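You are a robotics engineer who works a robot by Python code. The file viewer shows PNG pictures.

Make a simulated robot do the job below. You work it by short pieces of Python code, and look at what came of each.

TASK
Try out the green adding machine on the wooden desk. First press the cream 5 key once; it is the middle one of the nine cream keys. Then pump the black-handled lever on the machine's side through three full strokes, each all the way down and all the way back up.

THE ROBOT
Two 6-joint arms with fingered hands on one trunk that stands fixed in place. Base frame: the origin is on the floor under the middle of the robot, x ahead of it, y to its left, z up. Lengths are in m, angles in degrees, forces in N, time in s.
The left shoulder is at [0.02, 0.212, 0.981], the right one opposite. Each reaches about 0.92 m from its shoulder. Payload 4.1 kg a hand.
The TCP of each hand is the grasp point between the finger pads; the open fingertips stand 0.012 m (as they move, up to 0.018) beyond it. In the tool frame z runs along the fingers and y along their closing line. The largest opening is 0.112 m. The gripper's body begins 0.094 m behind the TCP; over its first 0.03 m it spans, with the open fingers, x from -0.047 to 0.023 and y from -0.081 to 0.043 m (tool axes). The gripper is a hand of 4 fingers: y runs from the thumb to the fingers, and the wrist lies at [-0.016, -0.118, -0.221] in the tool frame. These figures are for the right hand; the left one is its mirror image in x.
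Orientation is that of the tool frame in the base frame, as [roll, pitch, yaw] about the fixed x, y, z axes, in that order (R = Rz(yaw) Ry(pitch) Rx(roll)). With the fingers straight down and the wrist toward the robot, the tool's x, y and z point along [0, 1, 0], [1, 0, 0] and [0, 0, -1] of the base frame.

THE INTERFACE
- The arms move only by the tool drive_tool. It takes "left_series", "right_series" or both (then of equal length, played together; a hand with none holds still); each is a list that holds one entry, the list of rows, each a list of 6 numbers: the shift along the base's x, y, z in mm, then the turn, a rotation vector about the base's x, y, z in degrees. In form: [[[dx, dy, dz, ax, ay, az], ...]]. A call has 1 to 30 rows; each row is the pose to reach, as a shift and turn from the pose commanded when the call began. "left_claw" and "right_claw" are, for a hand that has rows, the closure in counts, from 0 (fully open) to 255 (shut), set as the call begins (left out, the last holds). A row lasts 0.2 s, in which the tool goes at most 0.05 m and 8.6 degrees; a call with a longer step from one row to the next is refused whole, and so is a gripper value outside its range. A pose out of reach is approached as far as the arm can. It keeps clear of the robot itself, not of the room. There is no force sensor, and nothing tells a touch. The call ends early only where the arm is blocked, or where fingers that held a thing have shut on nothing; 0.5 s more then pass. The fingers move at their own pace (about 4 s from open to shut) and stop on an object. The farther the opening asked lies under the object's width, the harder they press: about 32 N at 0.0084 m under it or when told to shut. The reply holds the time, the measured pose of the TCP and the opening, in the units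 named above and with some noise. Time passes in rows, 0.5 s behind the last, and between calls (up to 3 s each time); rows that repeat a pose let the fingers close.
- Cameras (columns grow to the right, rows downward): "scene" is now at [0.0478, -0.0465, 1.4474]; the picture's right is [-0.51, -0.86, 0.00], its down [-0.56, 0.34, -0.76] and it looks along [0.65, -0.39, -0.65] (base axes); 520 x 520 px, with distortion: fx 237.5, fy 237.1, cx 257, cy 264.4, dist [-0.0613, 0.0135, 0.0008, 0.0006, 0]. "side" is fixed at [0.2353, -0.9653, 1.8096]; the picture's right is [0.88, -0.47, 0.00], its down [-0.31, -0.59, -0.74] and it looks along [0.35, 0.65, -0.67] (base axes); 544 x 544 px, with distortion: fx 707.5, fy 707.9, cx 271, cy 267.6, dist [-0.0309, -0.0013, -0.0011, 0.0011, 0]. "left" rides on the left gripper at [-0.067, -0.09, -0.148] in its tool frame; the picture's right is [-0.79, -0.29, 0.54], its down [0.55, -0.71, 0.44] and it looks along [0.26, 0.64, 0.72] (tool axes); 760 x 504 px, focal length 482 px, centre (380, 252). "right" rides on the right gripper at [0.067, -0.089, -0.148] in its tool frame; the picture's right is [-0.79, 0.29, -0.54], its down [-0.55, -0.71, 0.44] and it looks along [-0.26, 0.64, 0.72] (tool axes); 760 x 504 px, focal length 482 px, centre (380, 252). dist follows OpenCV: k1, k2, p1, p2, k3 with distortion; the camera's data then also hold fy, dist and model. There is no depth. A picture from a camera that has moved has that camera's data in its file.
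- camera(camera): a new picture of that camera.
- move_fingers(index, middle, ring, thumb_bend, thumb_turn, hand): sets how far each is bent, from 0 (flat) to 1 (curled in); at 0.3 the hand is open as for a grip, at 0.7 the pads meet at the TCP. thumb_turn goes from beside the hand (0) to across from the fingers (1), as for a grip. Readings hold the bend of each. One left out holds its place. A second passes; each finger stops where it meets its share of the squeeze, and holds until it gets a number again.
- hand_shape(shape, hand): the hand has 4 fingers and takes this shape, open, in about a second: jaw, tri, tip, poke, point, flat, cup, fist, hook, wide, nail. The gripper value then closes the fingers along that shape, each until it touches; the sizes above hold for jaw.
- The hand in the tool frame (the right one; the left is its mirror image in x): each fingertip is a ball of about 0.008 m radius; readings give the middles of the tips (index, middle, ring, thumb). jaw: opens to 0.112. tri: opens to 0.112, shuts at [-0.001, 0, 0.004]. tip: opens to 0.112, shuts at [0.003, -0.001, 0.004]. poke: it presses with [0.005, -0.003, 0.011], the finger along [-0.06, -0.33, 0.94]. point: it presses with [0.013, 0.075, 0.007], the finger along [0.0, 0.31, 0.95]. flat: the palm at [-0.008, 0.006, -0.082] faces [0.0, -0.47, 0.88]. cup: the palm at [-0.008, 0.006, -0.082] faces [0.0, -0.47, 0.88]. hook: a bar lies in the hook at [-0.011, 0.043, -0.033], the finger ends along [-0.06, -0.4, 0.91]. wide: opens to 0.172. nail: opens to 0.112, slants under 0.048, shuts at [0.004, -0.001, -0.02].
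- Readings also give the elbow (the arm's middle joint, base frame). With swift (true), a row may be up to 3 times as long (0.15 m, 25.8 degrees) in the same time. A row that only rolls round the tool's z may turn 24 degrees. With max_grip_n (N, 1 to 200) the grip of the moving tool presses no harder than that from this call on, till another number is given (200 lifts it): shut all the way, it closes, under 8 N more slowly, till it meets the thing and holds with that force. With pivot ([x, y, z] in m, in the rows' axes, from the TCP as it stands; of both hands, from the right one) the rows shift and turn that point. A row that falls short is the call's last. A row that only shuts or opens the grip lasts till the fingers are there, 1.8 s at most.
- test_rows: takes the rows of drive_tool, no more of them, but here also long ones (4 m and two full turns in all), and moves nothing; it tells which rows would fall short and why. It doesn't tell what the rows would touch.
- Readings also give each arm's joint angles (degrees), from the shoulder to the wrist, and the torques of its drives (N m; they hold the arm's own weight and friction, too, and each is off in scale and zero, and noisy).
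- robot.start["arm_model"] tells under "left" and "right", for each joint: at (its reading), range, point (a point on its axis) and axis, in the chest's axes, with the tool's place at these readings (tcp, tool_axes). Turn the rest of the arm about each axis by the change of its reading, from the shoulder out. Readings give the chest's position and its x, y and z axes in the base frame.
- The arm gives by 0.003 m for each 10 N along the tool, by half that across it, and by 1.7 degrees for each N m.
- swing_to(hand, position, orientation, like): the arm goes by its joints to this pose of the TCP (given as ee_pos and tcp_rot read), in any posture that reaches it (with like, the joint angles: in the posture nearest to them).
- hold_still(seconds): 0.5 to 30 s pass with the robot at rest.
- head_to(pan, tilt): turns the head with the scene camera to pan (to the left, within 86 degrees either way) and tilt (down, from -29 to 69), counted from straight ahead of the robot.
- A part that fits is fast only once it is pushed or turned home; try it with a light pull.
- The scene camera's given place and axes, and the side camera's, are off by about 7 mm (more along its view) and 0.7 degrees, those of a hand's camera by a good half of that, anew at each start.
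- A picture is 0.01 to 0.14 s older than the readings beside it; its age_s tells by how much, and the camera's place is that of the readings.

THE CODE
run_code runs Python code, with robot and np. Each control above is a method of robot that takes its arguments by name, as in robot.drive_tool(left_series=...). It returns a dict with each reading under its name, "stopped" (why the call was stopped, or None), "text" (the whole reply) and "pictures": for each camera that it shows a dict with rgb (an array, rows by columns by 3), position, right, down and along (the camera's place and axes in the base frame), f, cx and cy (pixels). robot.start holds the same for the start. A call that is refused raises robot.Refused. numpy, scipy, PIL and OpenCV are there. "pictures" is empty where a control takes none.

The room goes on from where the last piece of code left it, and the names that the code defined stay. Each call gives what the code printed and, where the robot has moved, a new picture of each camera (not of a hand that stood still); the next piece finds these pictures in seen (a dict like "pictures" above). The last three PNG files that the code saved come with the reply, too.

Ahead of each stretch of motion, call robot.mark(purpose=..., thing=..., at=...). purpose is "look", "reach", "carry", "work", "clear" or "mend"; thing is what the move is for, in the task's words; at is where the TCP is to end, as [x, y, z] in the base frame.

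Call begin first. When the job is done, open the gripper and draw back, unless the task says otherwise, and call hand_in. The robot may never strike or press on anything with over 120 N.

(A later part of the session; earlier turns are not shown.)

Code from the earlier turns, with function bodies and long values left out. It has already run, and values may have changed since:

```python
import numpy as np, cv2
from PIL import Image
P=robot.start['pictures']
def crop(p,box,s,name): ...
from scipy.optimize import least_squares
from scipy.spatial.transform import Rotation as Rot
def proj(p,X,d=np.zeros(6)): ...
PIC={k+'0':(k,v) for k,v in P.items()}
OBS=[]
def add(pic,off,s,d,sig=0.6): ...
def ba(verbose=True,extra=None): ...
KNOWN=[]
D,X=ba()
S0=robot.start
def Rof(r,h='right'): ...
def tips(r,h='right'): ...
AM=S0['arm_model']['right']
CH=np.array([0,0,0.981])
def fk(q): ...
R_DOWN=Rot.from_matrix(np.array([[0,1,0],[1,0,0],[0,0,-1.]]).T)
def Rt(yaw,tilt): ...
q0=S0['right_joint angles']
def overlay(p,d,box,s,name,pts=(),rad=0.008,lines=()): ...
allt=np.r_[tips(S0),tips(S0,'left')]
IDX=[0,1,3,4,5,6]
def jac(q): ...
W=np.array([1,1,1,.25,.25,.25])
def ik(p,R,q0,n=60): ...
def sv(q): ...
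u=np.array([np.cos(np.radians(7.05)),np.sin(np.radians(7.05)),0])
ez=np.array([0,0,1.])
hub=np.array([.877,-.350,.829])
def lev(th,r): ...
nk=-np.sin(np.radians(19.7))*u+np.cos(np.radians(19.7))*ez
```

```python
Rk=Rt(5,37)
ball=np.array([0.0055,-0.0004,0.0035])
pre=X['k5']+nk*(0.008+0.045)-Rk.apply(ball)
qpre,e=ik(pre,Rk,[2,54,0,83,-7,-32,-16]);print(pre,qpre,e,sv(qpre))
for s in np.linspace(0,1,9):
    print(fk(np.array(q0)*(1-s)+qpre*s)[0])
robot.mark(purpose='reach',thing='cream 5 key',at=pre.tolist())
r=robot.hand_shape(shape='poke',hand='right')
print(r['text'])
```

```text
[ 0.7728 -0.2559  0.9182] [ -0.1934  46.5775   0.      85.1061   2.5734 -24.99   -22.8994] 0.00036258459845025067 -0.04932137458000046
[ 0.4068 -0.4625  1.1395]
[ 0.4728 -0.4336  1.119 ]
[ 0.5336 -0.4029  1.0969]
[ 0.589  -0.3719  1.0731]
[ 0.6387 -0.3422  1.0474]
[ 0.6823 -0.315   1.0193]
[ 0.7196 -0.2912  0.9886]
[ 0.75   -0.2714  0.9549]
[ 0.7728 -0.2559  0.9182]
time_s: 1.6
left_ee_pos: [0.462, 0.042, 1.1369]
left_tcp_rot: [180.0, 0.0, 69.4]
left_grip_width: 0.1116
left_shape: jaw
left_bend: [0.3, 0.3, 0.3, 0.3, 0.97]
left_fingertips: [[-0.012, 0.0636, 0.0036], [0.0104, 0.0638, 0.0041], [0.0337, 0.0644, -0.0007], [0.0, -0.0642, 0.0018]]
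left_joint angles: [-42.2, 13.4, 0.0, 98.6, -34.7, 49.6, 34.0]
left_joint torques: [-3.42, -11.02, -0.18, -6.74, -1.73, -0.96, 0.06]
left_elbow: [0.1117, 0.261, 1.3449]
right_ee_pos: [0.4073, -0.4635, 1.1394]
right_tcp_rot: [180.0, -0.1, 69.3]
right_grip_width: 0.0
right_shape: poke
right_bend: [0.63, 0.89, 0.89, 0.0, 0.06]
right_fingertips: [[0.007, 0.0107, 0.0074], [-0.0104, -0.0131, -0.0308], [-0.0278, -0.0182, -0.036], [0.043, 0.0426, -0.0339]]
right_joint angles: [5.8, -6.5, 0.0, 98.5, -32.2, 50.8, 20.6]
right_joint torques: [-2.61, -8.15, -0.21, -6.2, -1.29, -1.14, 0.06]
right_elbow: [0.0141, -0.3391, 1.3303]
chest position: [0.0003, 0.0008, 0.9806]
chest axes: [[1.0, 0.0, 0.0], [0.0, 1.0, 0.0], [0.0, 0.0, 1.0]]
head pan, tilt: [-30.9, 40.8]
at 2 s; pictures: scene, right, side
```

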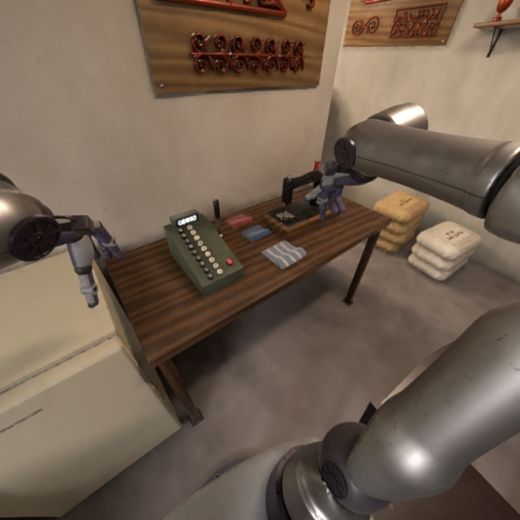

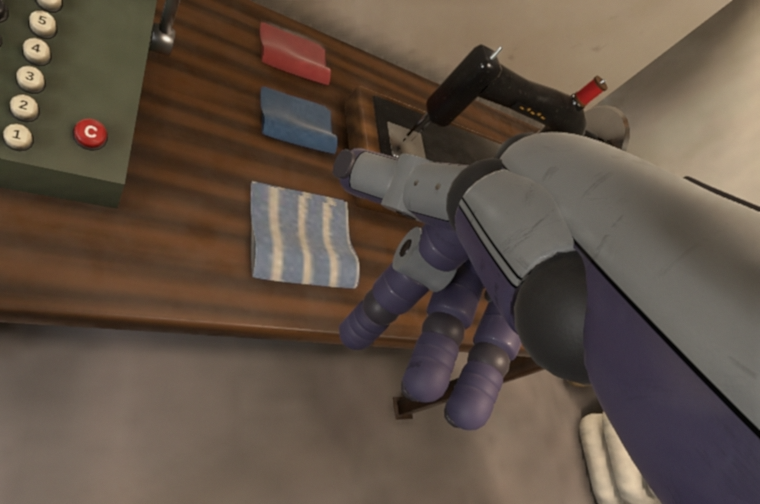

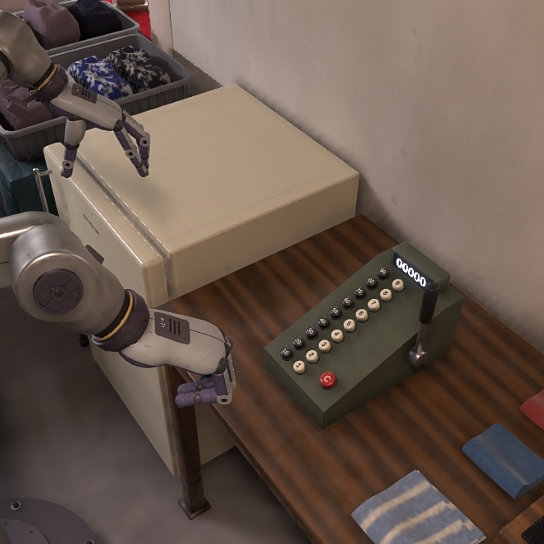

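```python
def show(r):
    print('t',r['time_s'],'stopped',r['stopped'])
    for k in ('ee_pos','tcp_rot','grip_width','bend','fingertips','joint angles','joint torques'):print('  ',k,r['right_'+k])
r=robot.swing_to(hand='right',position=pre.tolist(),orientation=Rk.as_euler('xyz',degrees=True).tolist(),like=qpre.tolist())
show(r);r1=r
```

```text
t 4.1 stopped None
   ee_pos [0.7719, -0.2558, 0.9182]
   tcp_rot [142.9, -0.2, 95.1]
   grip_width 0.0
   bend [0.64, 0.91, 0.94, 0.0, 0.06]
   fingertips [[0.0069, 0.0107, 0.0066], [-0.0103, -0.0159, -0.0352], [-0.0275, -0.0203, -0.0446], [0.043, 0.0426, -0.0339]]
   joint angles [-0.1, 46.5, 0.0, 85.2, 2.1, -25.1, -22.4]
   joint torques [-7.65, -21.69, -0.38, -5.52, -1.06, -1.53, 0.16]
at 4 s; pictures: scene, right, side
```

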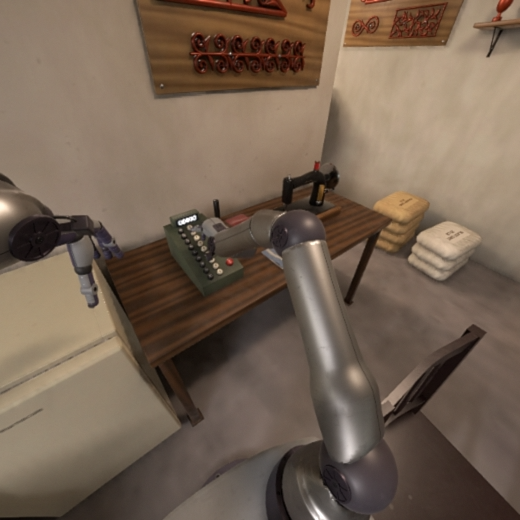

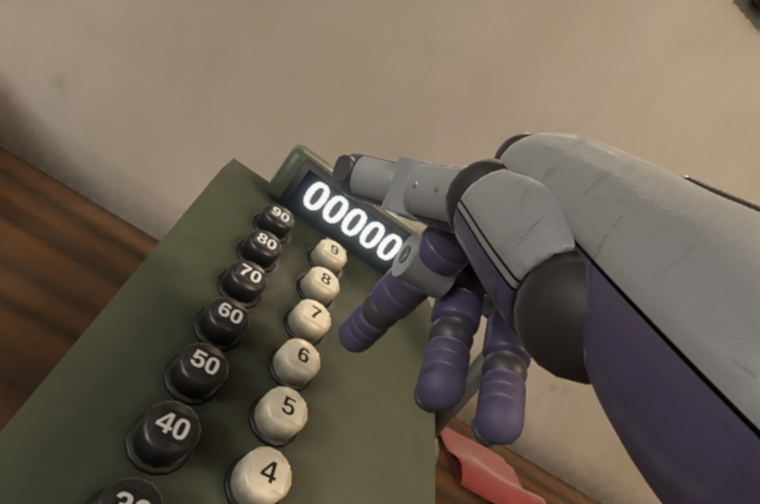

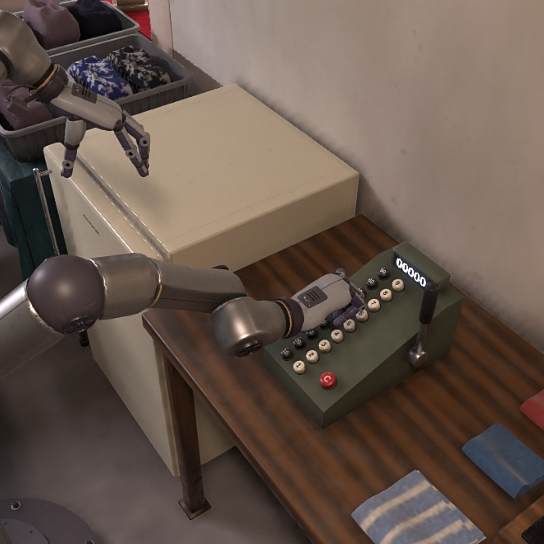

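```python
P1=dict(seen)
P1['left']=robot.camera(camera='left')['pictures']['left']
overlay(P1['right'],D['right'],(120,180,440,504),4,'a.png',list(tips(r1)[:1]),lines=[[X['k%d'%i],X['k%d'%i]+nk*.002] for i in range(4,10)])
overlay(P1['left'],D['left'],(420,0,620,160),6,'b.png',tips(r1))
overlay(P1['side'],D['side'],(300,255,410,365),9,'c.png',tips(r1))
```

```text
at 4 s; pictures: a.png, b.png, c.png
```

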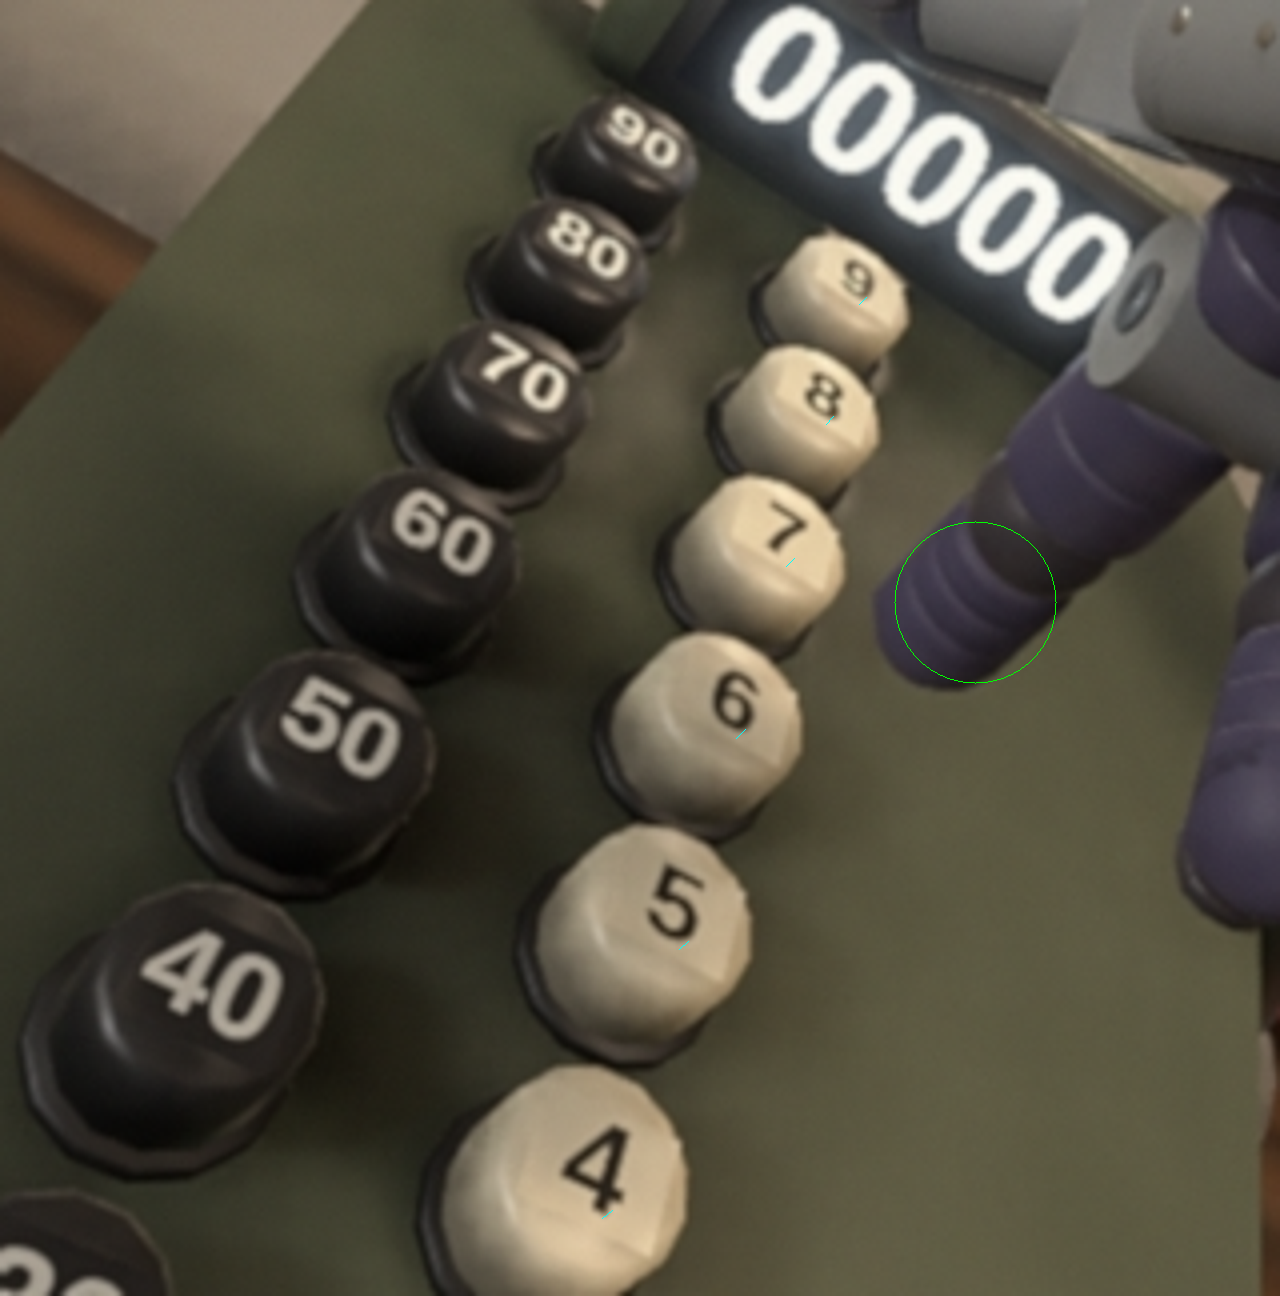

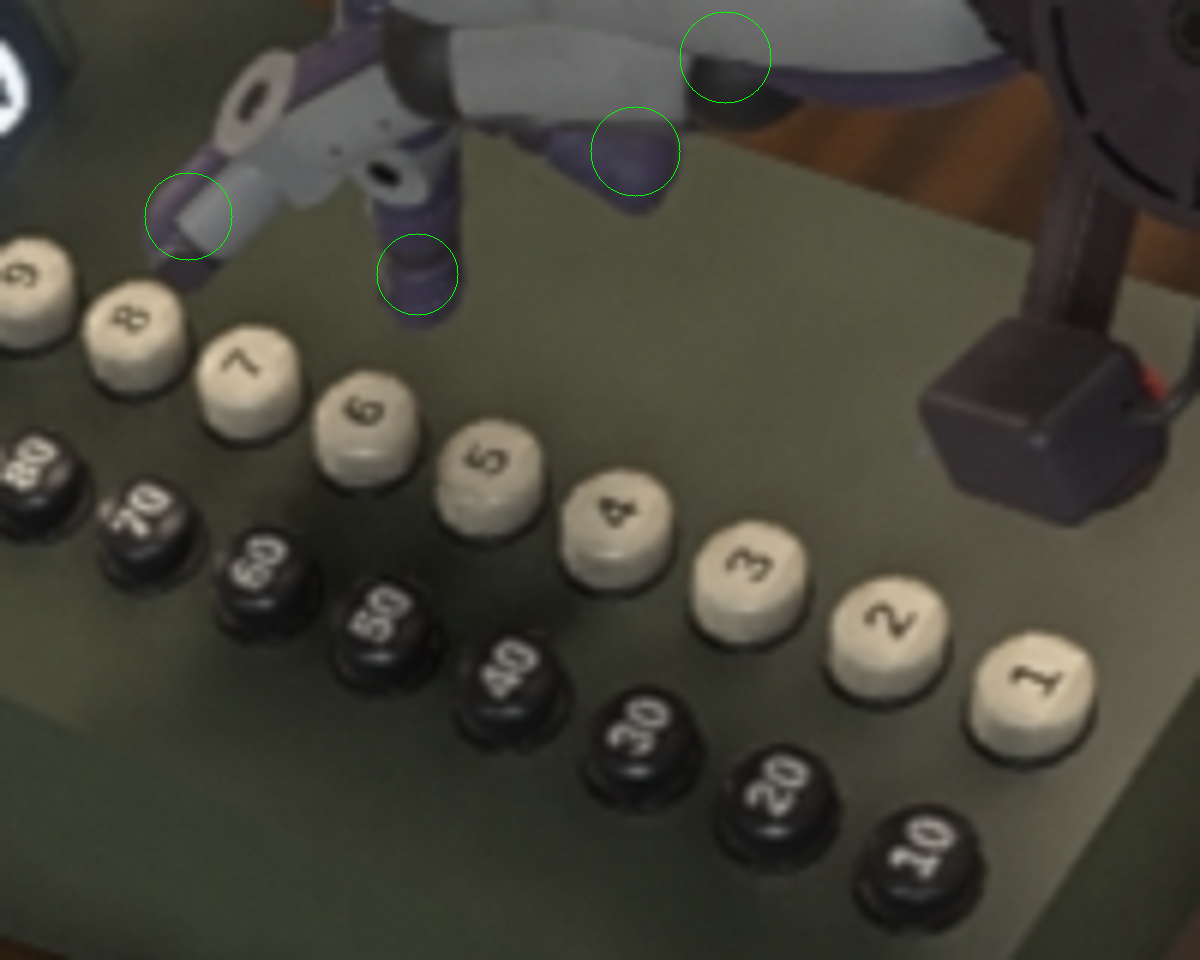

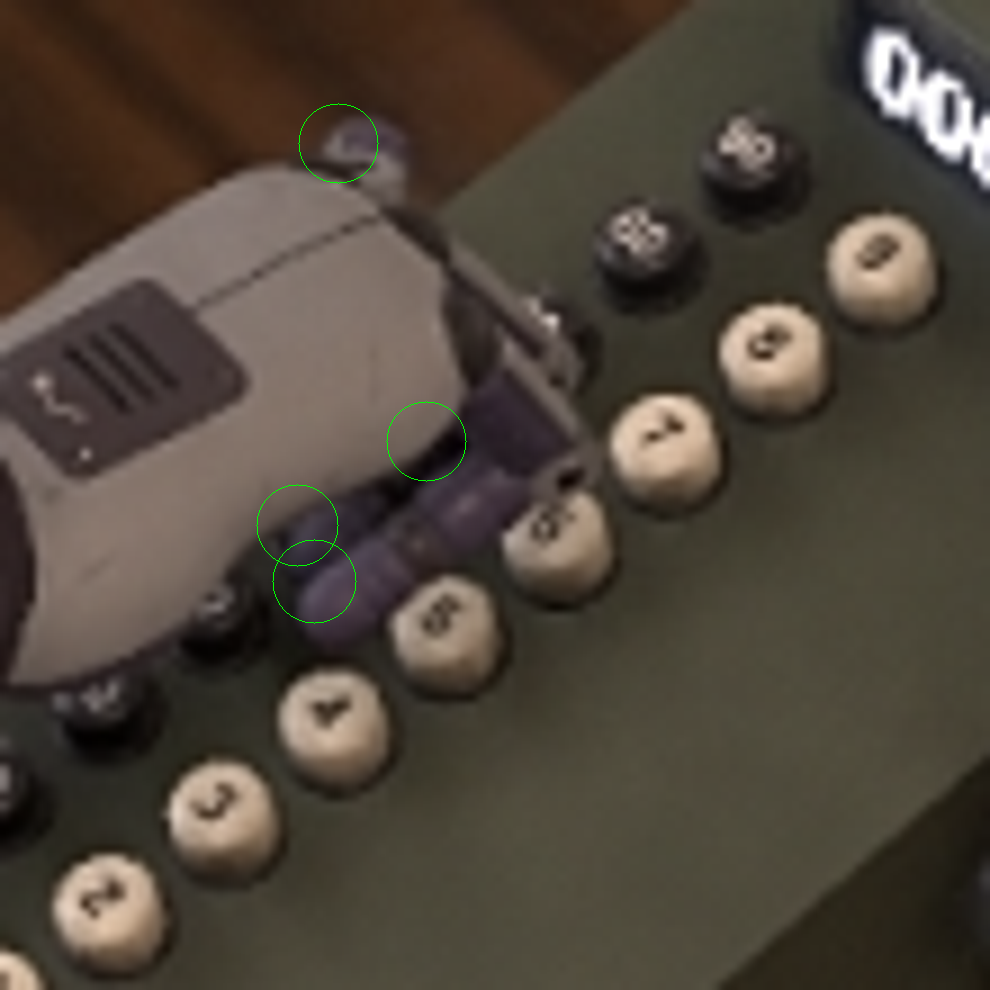

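```python
for k in P1: PIC[k+'1']=(k,P1[k])
add('right1',(120,180),4,dict(k4=(601,1169),k5=(677,903),k6=(736,700),k7=(783,528),k8=(824,396),k9=(858,280),b4=(213,985),b5=(341,728),b6=(442,532),b7=(522,373),b8=(587,246),b9=(643,138)),1.0)
add('right1',(120,180),4,dict(tip=(946,618)),1.5)
add('left1',(420,0),6,dict(tip=(421,292)),1.0)
fdir=Rof(r1).apply([-.06,-.33,.94])
def ex(X):
    d=X['tip']-tips(r1)[0];a=d@fdir
    return list((d-a*fdir)/0.001)+[(a-0.002)/0.002]
D,X=ba(extra=ex)
print('tip reading',tips(r1)[0],'vis-reading in tool',Rof(r1).inv().apply(X['tip']-tips(r1)[0]))
kd=X['k9']-X['k1'];print(np.linalg.norm(kd)/8,np.degrees(np.arctan2(kd[1],kd[0])),np.degrees(np.arcsin(kd[2]/np.linalg.norm(kd))))
```

```text
rms 0.2970741918811127 max 1.408041747491272
scene [-0.0006  0.0038  0.0047] [0.8448 0.008  0.5649]
side [ 0.0023 -0.0014  0.0051] [-0.1984 -0.2947  0.25  ]
left [-0.0014  0.0005 -0.0036] [-0.1799  0.0695  0.0347]
right [ 0.0024  0.0009 -0.0028] [-0.286   0.238  -0.1185]
BLt [ 0.9656 -0.1376  0.9074] [0.0197 0.0046 0.0121]
C [ 0.704  -0.3139  0.8356] [0.002  0.0013 0.0021]
FLb [ 0.6483 -0.1762  0.762 ] [0.0052 0.0031 0.0084]
FLt [ 0.6497 -0.1778  0.8096] [0.0021 0.0013 0.0024]
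FRb [ 0.6733 -0.3563  0.7585] [0.0021 0.0014 0.0026]
FRt [ 0.6736 -0.3566  0.8085] [0.002  0.0014 0.0023]
Hbot [ 0.8738 -0.3466  0.9319] [0.0035 0.0025 0.0036]
Htop [ 0.8721 -0.3472  1.0126] [0.0034 0.0025 0.0032]
b1 [ 0.6725 -0.2201  0.8289] [0.002  0.0013 0.0022]
b2 [ 0.7001 -0.2165  0.8399] [0.0021 0.0013 0.0022]
b3 [ 0.7281 -0.2131  0.8502] [0.0021 0.0013 0.0021]
b4 [ 0.7558 -0.2095  0.8605] [0.0022 0.0011 0.0019]
b5 [ 0.7841 -0.2057  0.8704] [0.0023 0.0011 0.0018]
b6 [ 0.8117 -0.2023  0.8806] [0.0023 0.0011 0.0017]
b7 [ 0.8398 -0.1985  0.8906] [0.0024 0.0011 0.0017]
b8 [ 0.8677 -0.195   0.9005] [0.0024 0.0011 0.0017]
b9 [ 0.8959 -0.1914  0.9106] [0.0025 0.0012 0.0016]
hub [ 0.8745 -0.3469  0.835 ] [0.0043 0.0026 0.0047]
k1 [ 0.6769 -0.2593  0.8298] [0.002  0.0012 0.0021]
k2 [ 0.7048 -0.2559  0.8398] [0.002  0.0012 0.0021]
k3 [ 0.7329 -0.2524  0.85  ] [0.0021 0.0012 0.002 ]
k4 [ 0.7608 -0.249   0.8604] [0.0021 0.0011 0.0019]
k5 [ 0.7888 -0.2454  0.8707] [0.0022 0.0011 0.0018]
k6 [ 0.817  -0.2419  0.8803] [0.0023 0.0012 0.0018]
k7 [ 0.8447 -0.238   0.8908] [0.0024 0.0012 0.0017]
k8 [ 0.8731 -0.2348  0.9005] [0.0025 0.0012 0.0017]
k9 [ 0.901  -0.2312  0.9107] [0.0025 0.0012 0.0017]
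tip [ 0.7849 -0.2478  0.9161] [0.0011 0.0009 0.0016]
tip reading [ 0.7838 -0.2478  0.9194] vis-reading in tool [-0.0001 -0.0011  0.0033]
0.02999950686141758 7.1611484590550605 19.703269124603064
at 4 s; pictures: none, as the robot has not moved
```

```python
ya=np.radians(7.16);u=np.array([np.cos(ya),np.sin(ya),0]);v=np.array([-u[1],u[0],0])
nk=-np.sin(np.radians(19.7))*u+np.cos(np.radians(19.7))*ez
cmd=[pre.copy(),Rk]
def rows_of(poses): return [[np.r_[(p-cmd[0])*1000,np.degrees((R*cmd[1].inv()).as_rotvec())].round(3).tolist() for p,R in poses]]
def go(poses,**kw):
    r=robot.drive_tool(right_series=rows_of(poses),**kw)
    cmd[0],cmd[1]=poses[-1][0].copy(),poses[-1][1]
    show(r);print('   err mm',(np.array(r['right_ee_pos'])-cmd[0])*1000,'deg',np.degrees((Rof(r)*cmd[1].inv()).as_rotvec()))
    return r
ball=np.array([0.0069,0.0107,0.0066])
def kp(h): return (X['k5']+nk*(0.008+h)-Rk.apply(ball),Rk)
poses=[((pre+kp(.025)[0])/2,Rk)]+[kp(h) for h in (.022,.012,.005,.001,-.002,-.004,-.006)]
robot.mark(purpose='work',thing='cream 5 key',at=poses[-1][0].tolist())
r2=go(poses)
print(r2['pictures'].keys())
pl=robot.camera(camera='left')['pictures']['left'];pr=robot.camera(camera='right')['pictures']['right']
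crop(pl,(380,0,620,160),5,'b.png')
overlay(pr,D['right'],(220,220,460,460),5,'a.png',list(tips(r2)[:1]),lines=[[X['k%d'%i],X['k%d'%i]-nk*.006] for i in range(4,7)])
```

```text
t 6.2 stopped None
   ee_pos [0.776, -0.2536, 0.8738]
   tcp_rot [142.8, -0.2, 95.1]
   grip_width 0.0
   bend [0.68, 0.91, 0.94, 0.0, 0.06]
   fingertips [[0.0064, 0.0062, 0.0054], [-0.0103, -0.0159, -0.0352], [-0.0275, -0.0203, -0.0446], [0.043, 0.0426, -0.0339]]
   joint angles [1.3, 51.2, 0.0, 85.8, -1.1, -30.4, -19.8]
   joint torques [-7.35, -20.18, -0.1, -4.79, -0.8, -0.92, 0.06]
   err mm [-0.2723 -0.2001  2.3885] deg [ 0.2168 -0.1816  0.0997]
dict_keys([])
at 6 s; pictures: scene, right, side, b.png, a.png
```

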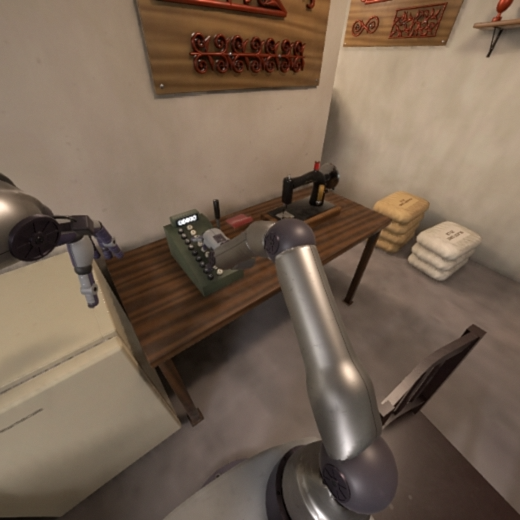

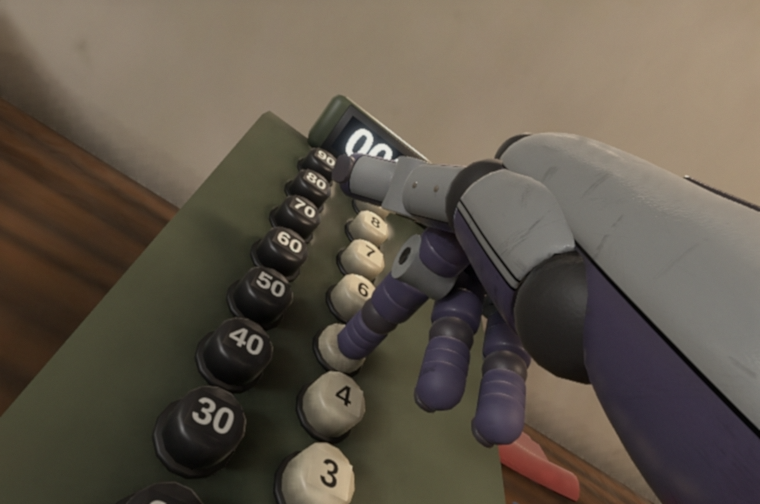

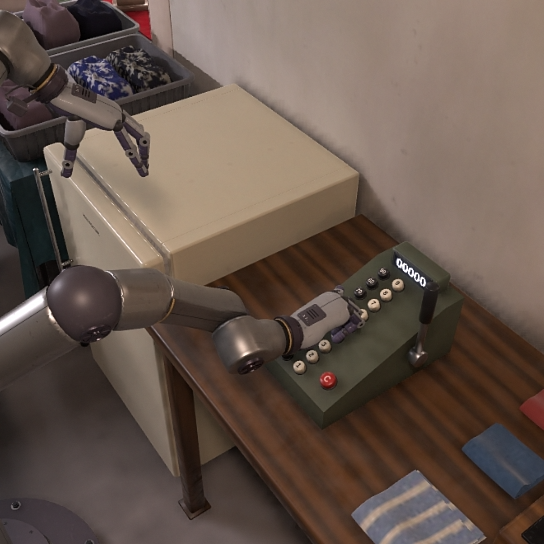

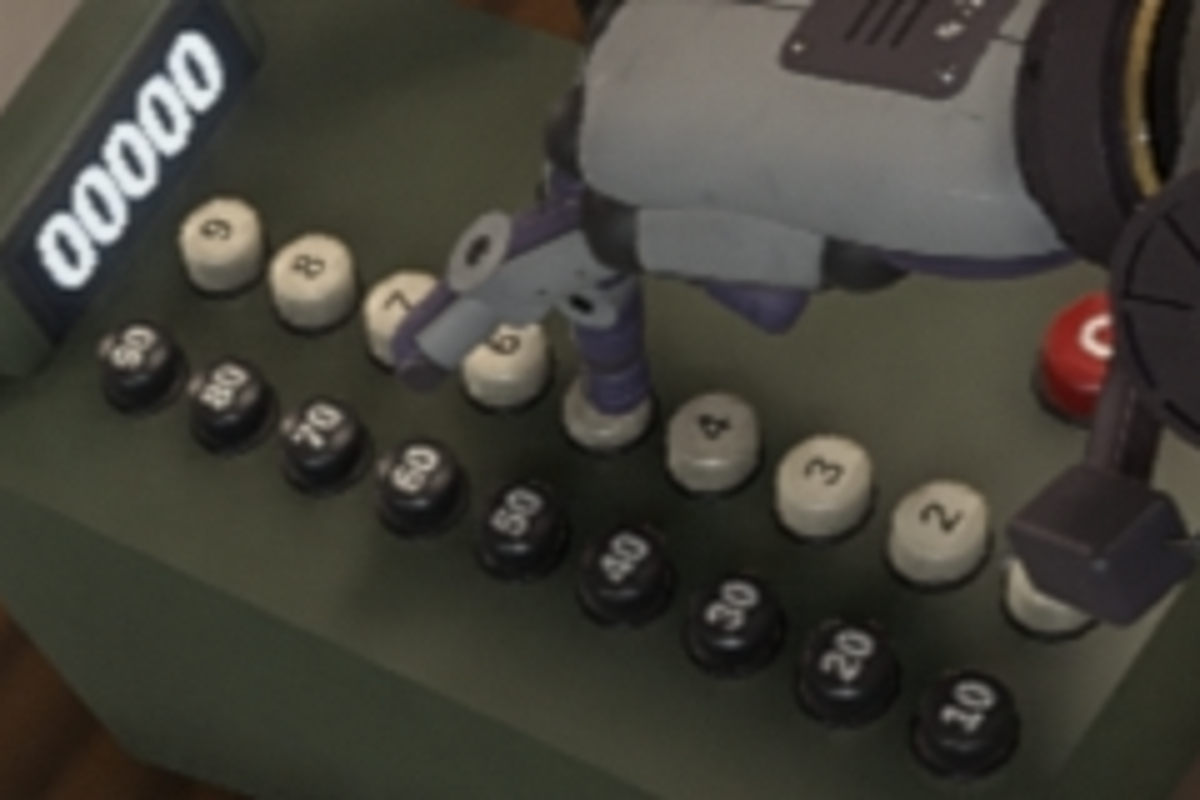

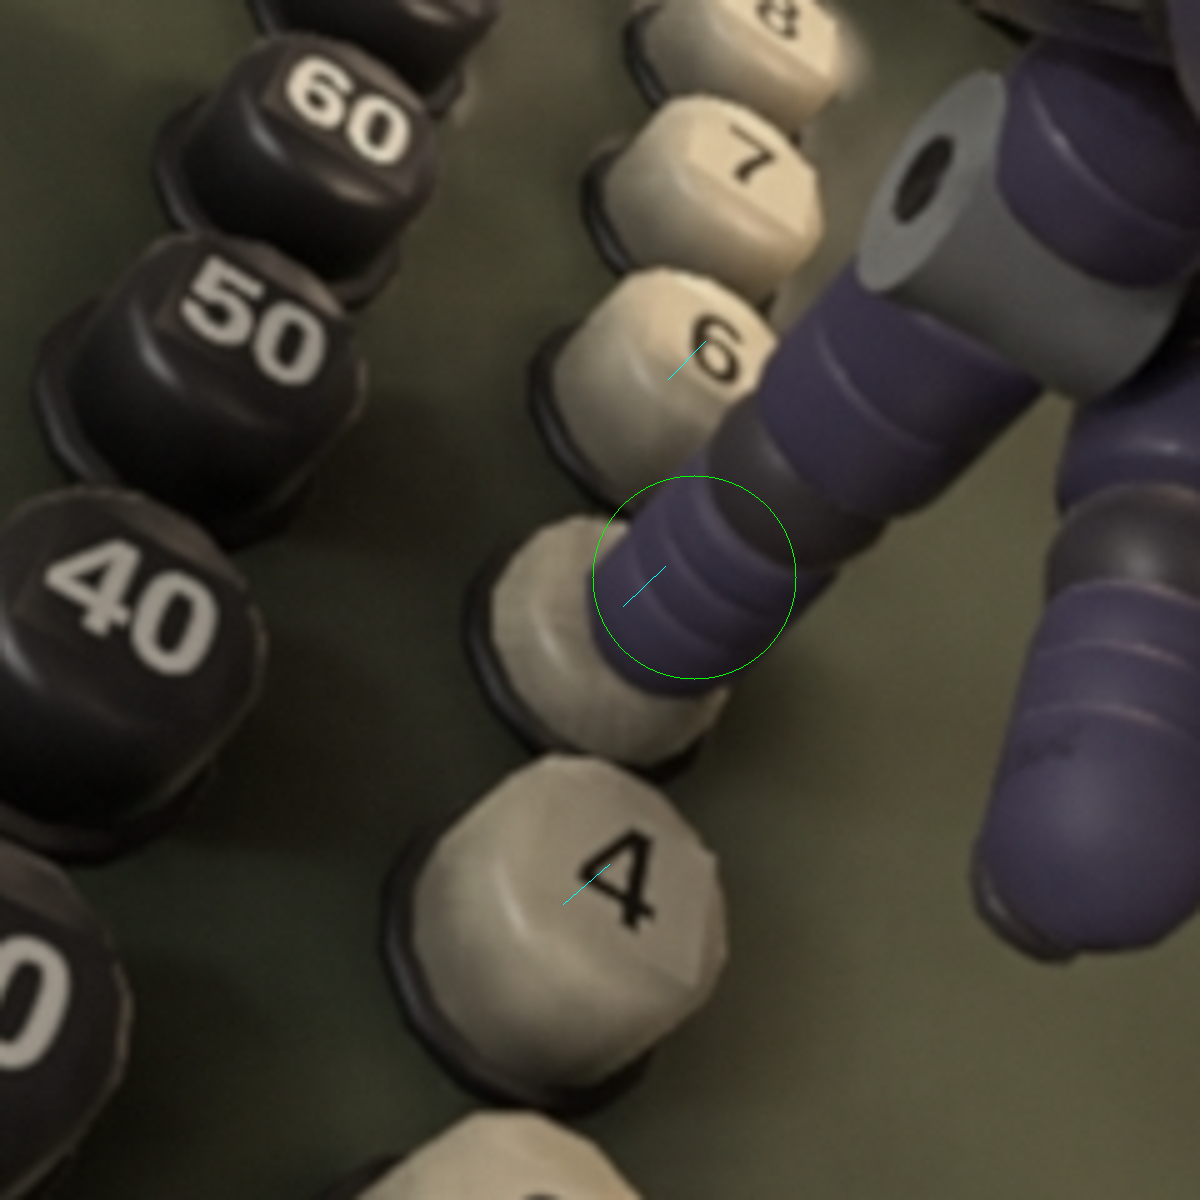

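```python
sl=np.cross(v,nk)  # up the slope
def circ(c,rad,a=v,b=sl): t=np.linspace(0,2*np.pi,40);return c+rad*(np.outer(np.cos(t),a)+np.outer(np.sin(t),b))
d=tips(r2)[0]-X['k5'];print('tip rel key: slope,lat,normal',d@sl,d@v,d@nk)
L=[circ(X['k4']-nk*.002,.011),circ(X['k6']-nk*.002,.011),circ(X['k5']-nk*.007,.011),circ(X['k4']-nk*.012,.011),circ(X['k5']-nk*.012,.011)]
overlay(pl,D['left'],(470,55,540,105),16,'a.png',lines=L)
crop(pl,(470,55,540,105),16,'b.png');crop(P1['left'],(470,55,540,105),16,'c.png')
```

```text
tip rel key: slope,lat,normal -0.004131683183281113 -0.0004850591182920778 0.004211919924040124
at 6 s; pictures: a.png, b.png, c.png
```

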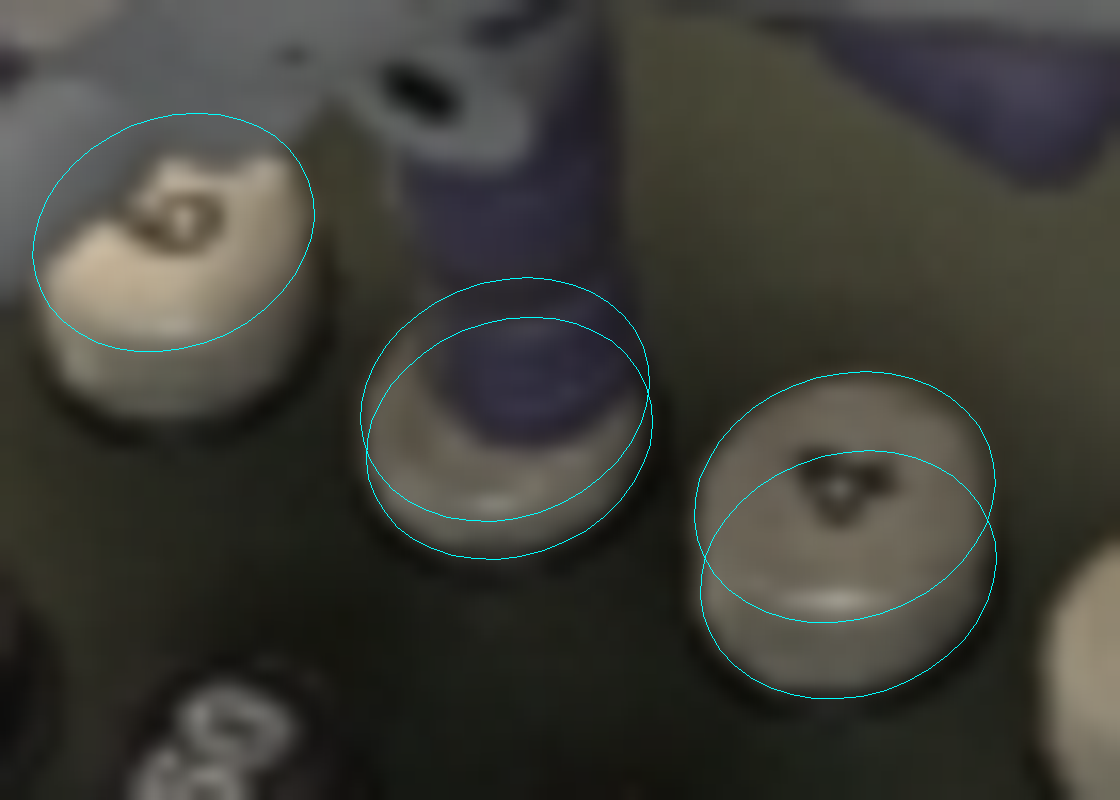

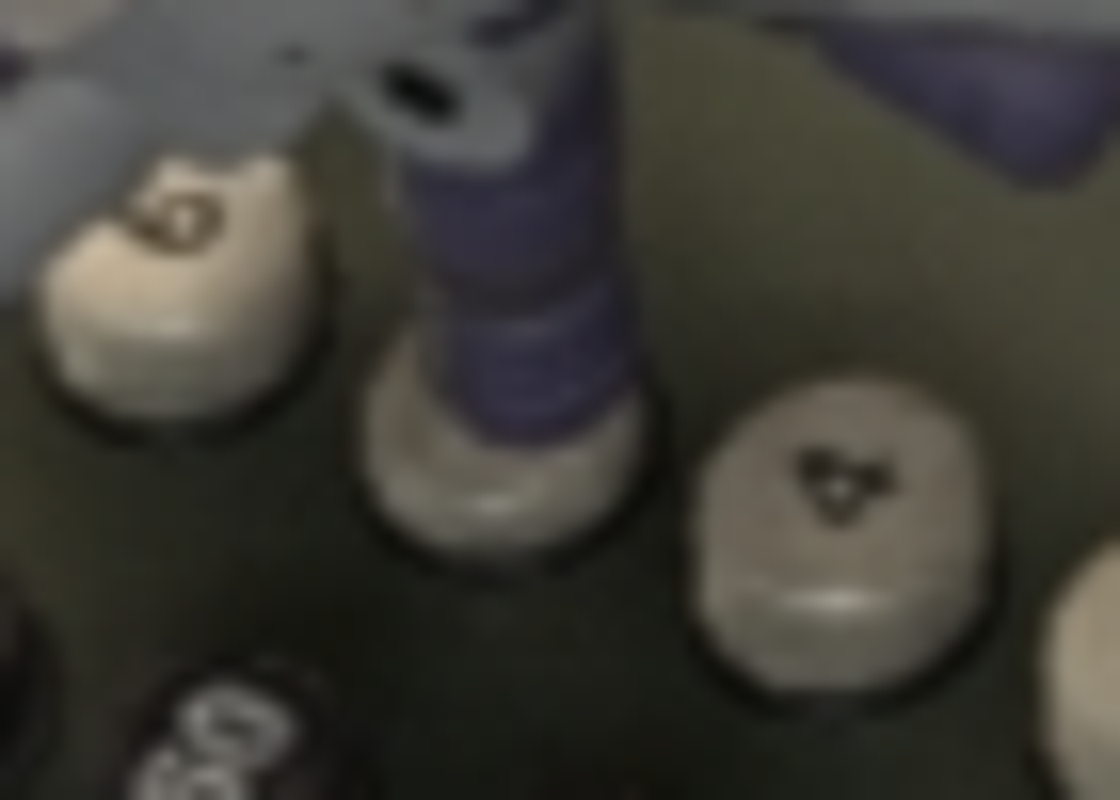

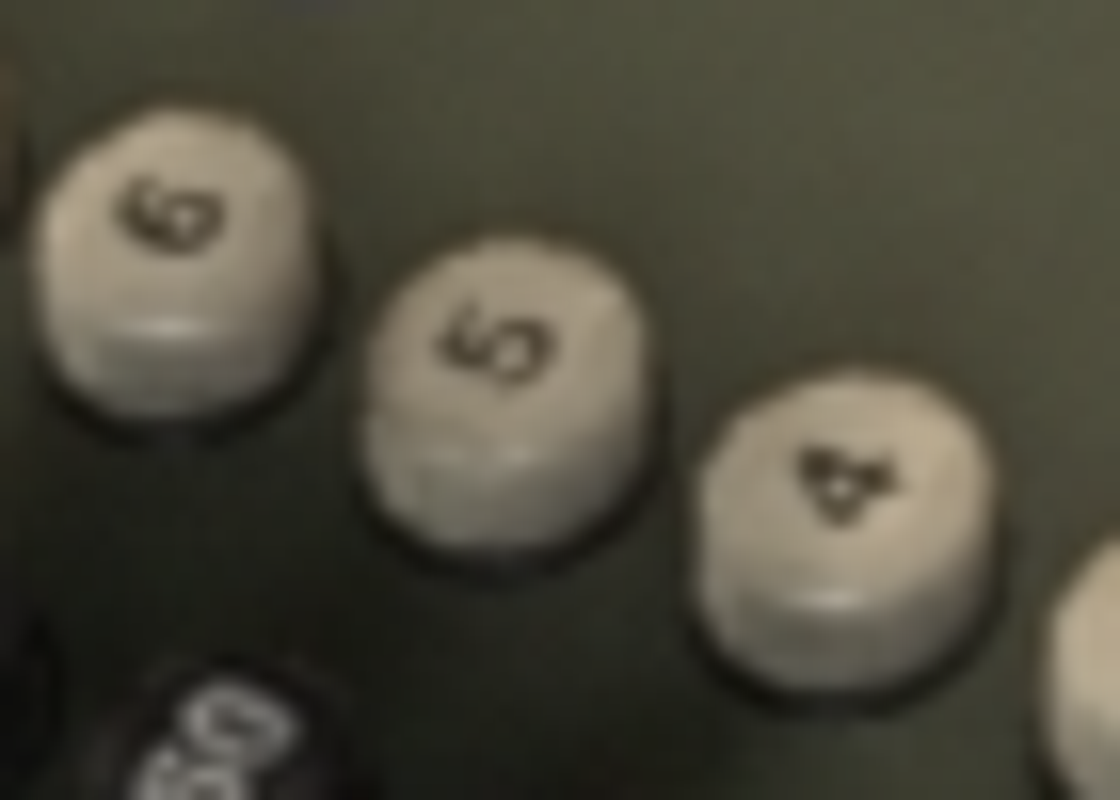

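```python
r3=go([(kp(-.0075)[0]+sl*.0007,Rk),(kp(-.009)[0]+sl*.0015,Rk)])
d=tips(r3)[0]-X['k5'];print('tip rel key: slope,lat,normal',d@sl,d@v,d@nk)
pl3=robot.camera(camera='left')['pictures']['left']
crop(pl3,(470,55,540,105),16,'b.png');crop(pl3,(380,0,620,160),4,'a.png')
```

```text
t 7.1 stopped None
   ee_pos [0.7776, -0.2533, 0.8727]
   tcp_rot [142.7, -0.3, 95.2]
   grip_width 0.0
   bend [0.71, 0.91, 0.94, 0.0, 0.06]
   fingertips [[0.006, 0.0019, 0.0039], [-0.0103, -0.0159, -0.0352], [-0.0275, -0.0203, -0.0446], [0.0442, 0.0418, -0.0335]]
   joint angles [1.4, 51.6, 0.0, 85.2, -1.6, -30.4, -19.4]
   joint torques [-5.33, -17.1, -0.19, -3.81, -0.6, -0.34, -0.11]
   err mm [-1.0769 -0.2022  3.6073] deg [ 0.3255 -0.2721  0.1992]
tip rel key: slope,lat,normal -0.007536432957275594 -0.0006156064947859829 0.0027871301817539674
at 7 s; pictures: scene, side, b.png, a.png
```

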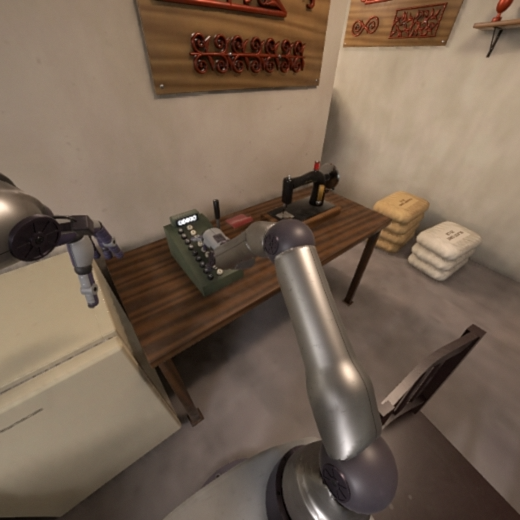

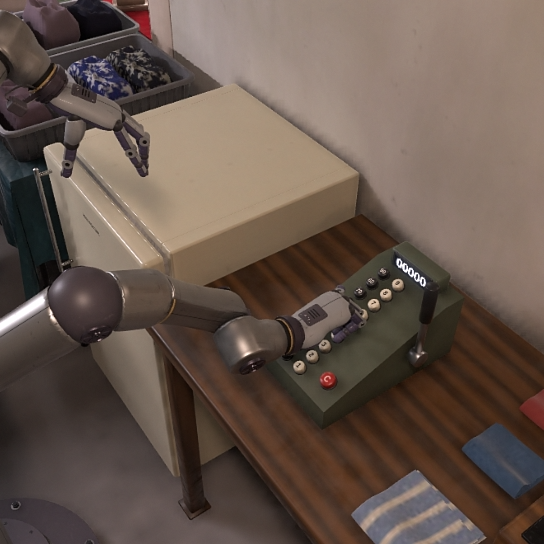

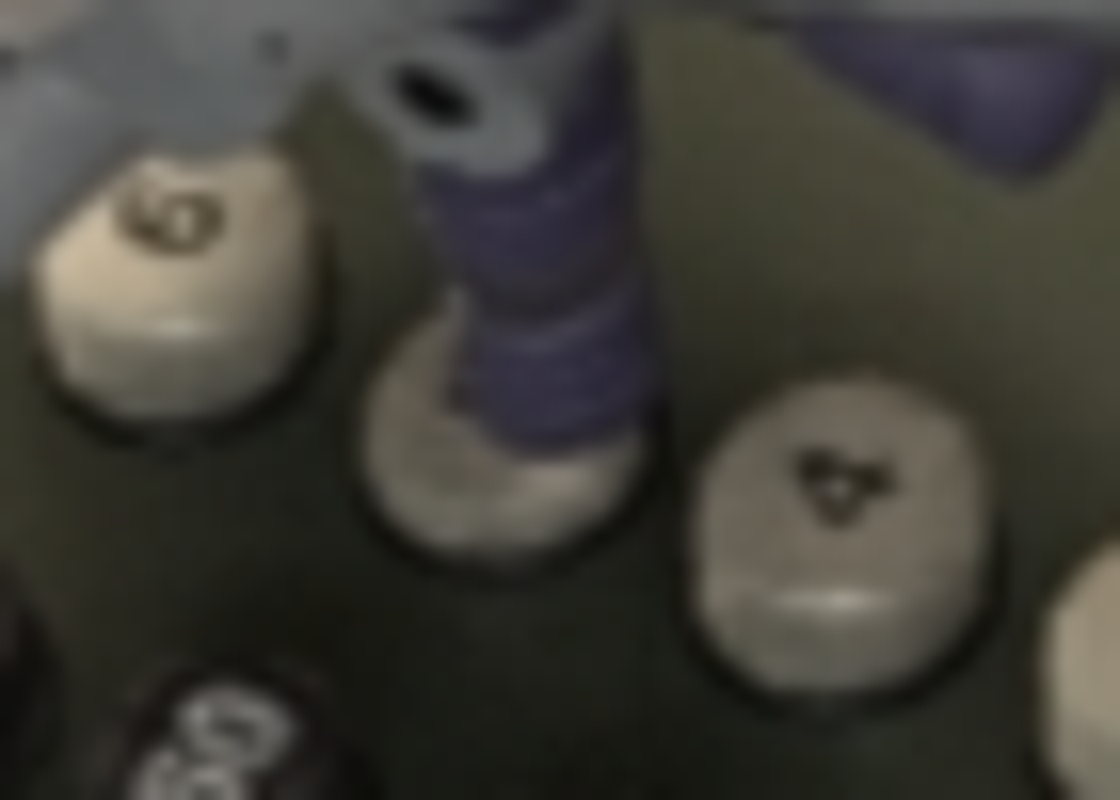

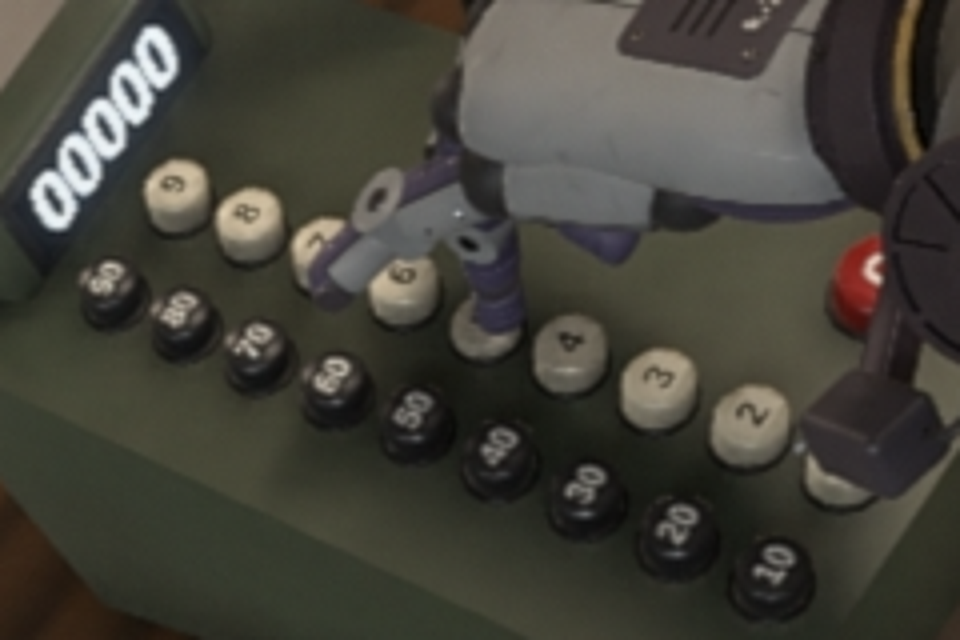

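```python
from scipy.interpolate import PchipInterpolator, CubicSpline
from scipy.spatial.transform import Slerp
hub=np.array([.8735,-.347,.835])
Rg=Rt(5,44)
grasp=lev(0,.15)
pg=grasp-0.05*Rg.apply([0,0,1])+0.02*v
p0=cmd[0].copy()
def bez(Ps,t):
    Ps=[np.array(p) for p in Ps]
    while len(Ps)>1:Ps=[a*(1-t)+b*t for a,b in zip(Ps,Ps[1:])]
    return Ps[0]
def ease(n): t=np.arange(1,n+1)/n;return (1-np.cos(np.pi*t))/2
sp=Slerp([0,1],Rot.concatenate([Rk,Rg]))
poses=[(bez([p0,p0+nk*.09,pg-u*.04+v*.03-ez*.01,pg],t),sp(t)) for t in ease(10)]
print(np.array([p for p,_ in poses]))
print(robot.test_rows(right_series=rows_of(poses+[(grasp,Rg)]))['text'][:400])
robot.mark(purpose='reach',thing='black-handled lever',at=pg.tolist())
r4=go(poses)
r4=robot.hand_shape(shape='tri',hand='right');show(r4)
pl4=robot.camera(camera='left')['pictures']['left'];crop(pl4,(380,0,620,160),4,'a.png')
```

```text
[[ 0.7766 -0.2535  0.8753]
 [ 0.772  -0.2553  0.8926]
 [ 0.7689 -0.2605  0.9178]
 [ 0.771  -0.2702  0.9462]
 [ 0.78   -0.2838  0.9731]
 [ 0.7942 -0.2988  0.9945]
 [ 0.8101 -0.3124  1.0089]
 [ 0.824  -0.3225  1.0168]
 [ 0.8332 -0.3283  1.0201]
 [ 0.8364 -0.3302  1.021 ]]
every row is in reach
right fingertips at the last pose, as now bent (base frame): [[0.877, -0.341, 0.984], [0.839, -0.361, 0.999], [0.83, -0.378, 1.003], [0.876, -0.303, 1.039]]
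t 9.6 stopped None
   ee_pos [0.8367, -0.3296, 1.0191]
   tcp_rot [136.3, 0.0, 95.2]
   grip_width 0.0
   bend [0.67, 0.91, 0.94, 0.0, 0.06]
   fingertips [[0.0072, 0.0066, 0.0065], [-0.0103, -0.0159, -0.0352], [-0.0275, -0.0203, -0.0446], [0.0442, 0.0418, -0.0335]]
   joint angles [4.9, 48.8, 0.0, 64.9, -26.6, -14.6, 4.3]
   joint torques [-8.57, -23.42, 0.1, -6.39, -0.84, -1.71, 0.02]
   err mm [ 0.2936  0.5831 -1.867 ] deg [-0.0267  0.2988  0.2   ]
t 10.5 stopped None
   ee_pos [0.8367, -0.3295, 1.0192]
   tcp_rot [136.3, 0.0, 95.2]
   grip_width 0.0437
   bend [0.34, 0.36, 0.94, 0.0, 0.0]
   fingertips [[0.0116, 0.0557, 0.0067], [-0.0109, 0.0554, 0.0042], [-0.0275, -0.0203, -0.0446], [0.0478, 0.0457, -0.0414]]
   joint angles [4.9, 48.8, 0.0, 64.9, -26.5, -14.7, 4.1]
   joint torques [-8.65, -23.1, -0.14, -6.49, -0.83, -1.71, 0.08]
at 11 s; pictures: scene, right, side, a.png
```

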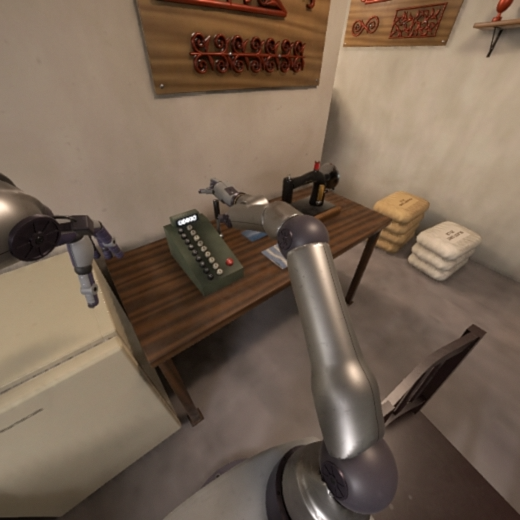

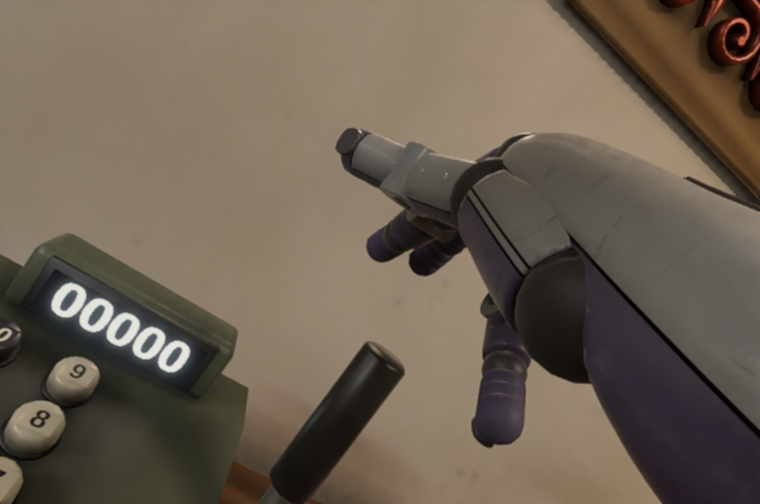

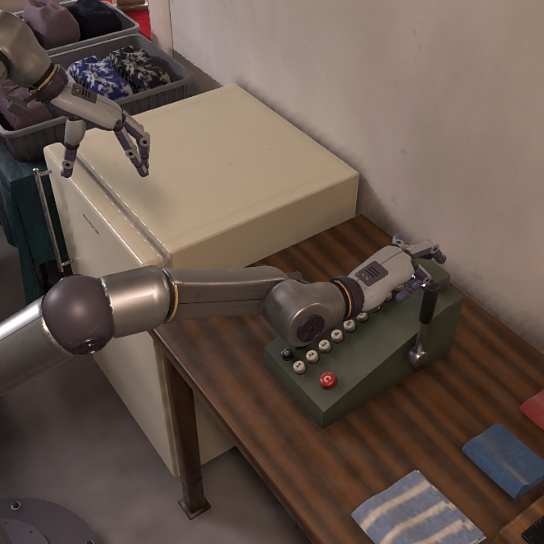

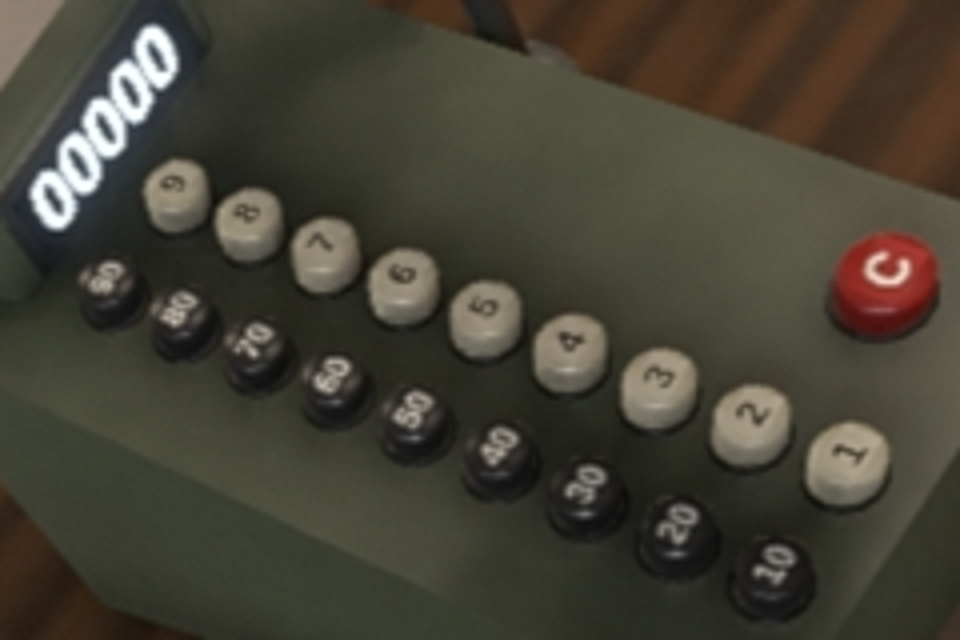

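```python
P4=dict(seen)
c=robot.camera(camera='right');print(c['text'])
P4['right']=c['pictures']['right']
crop(P4['right'],(0,220,440,504),3,'a.png')
crop(P4['right'],(250,324,430,504),6,'b.png')
crop(P4['side'],(330,210,470,380),6,'c.png')
```

```text
taken
at 13 s; pictures: a.png, b.png, c.png
```

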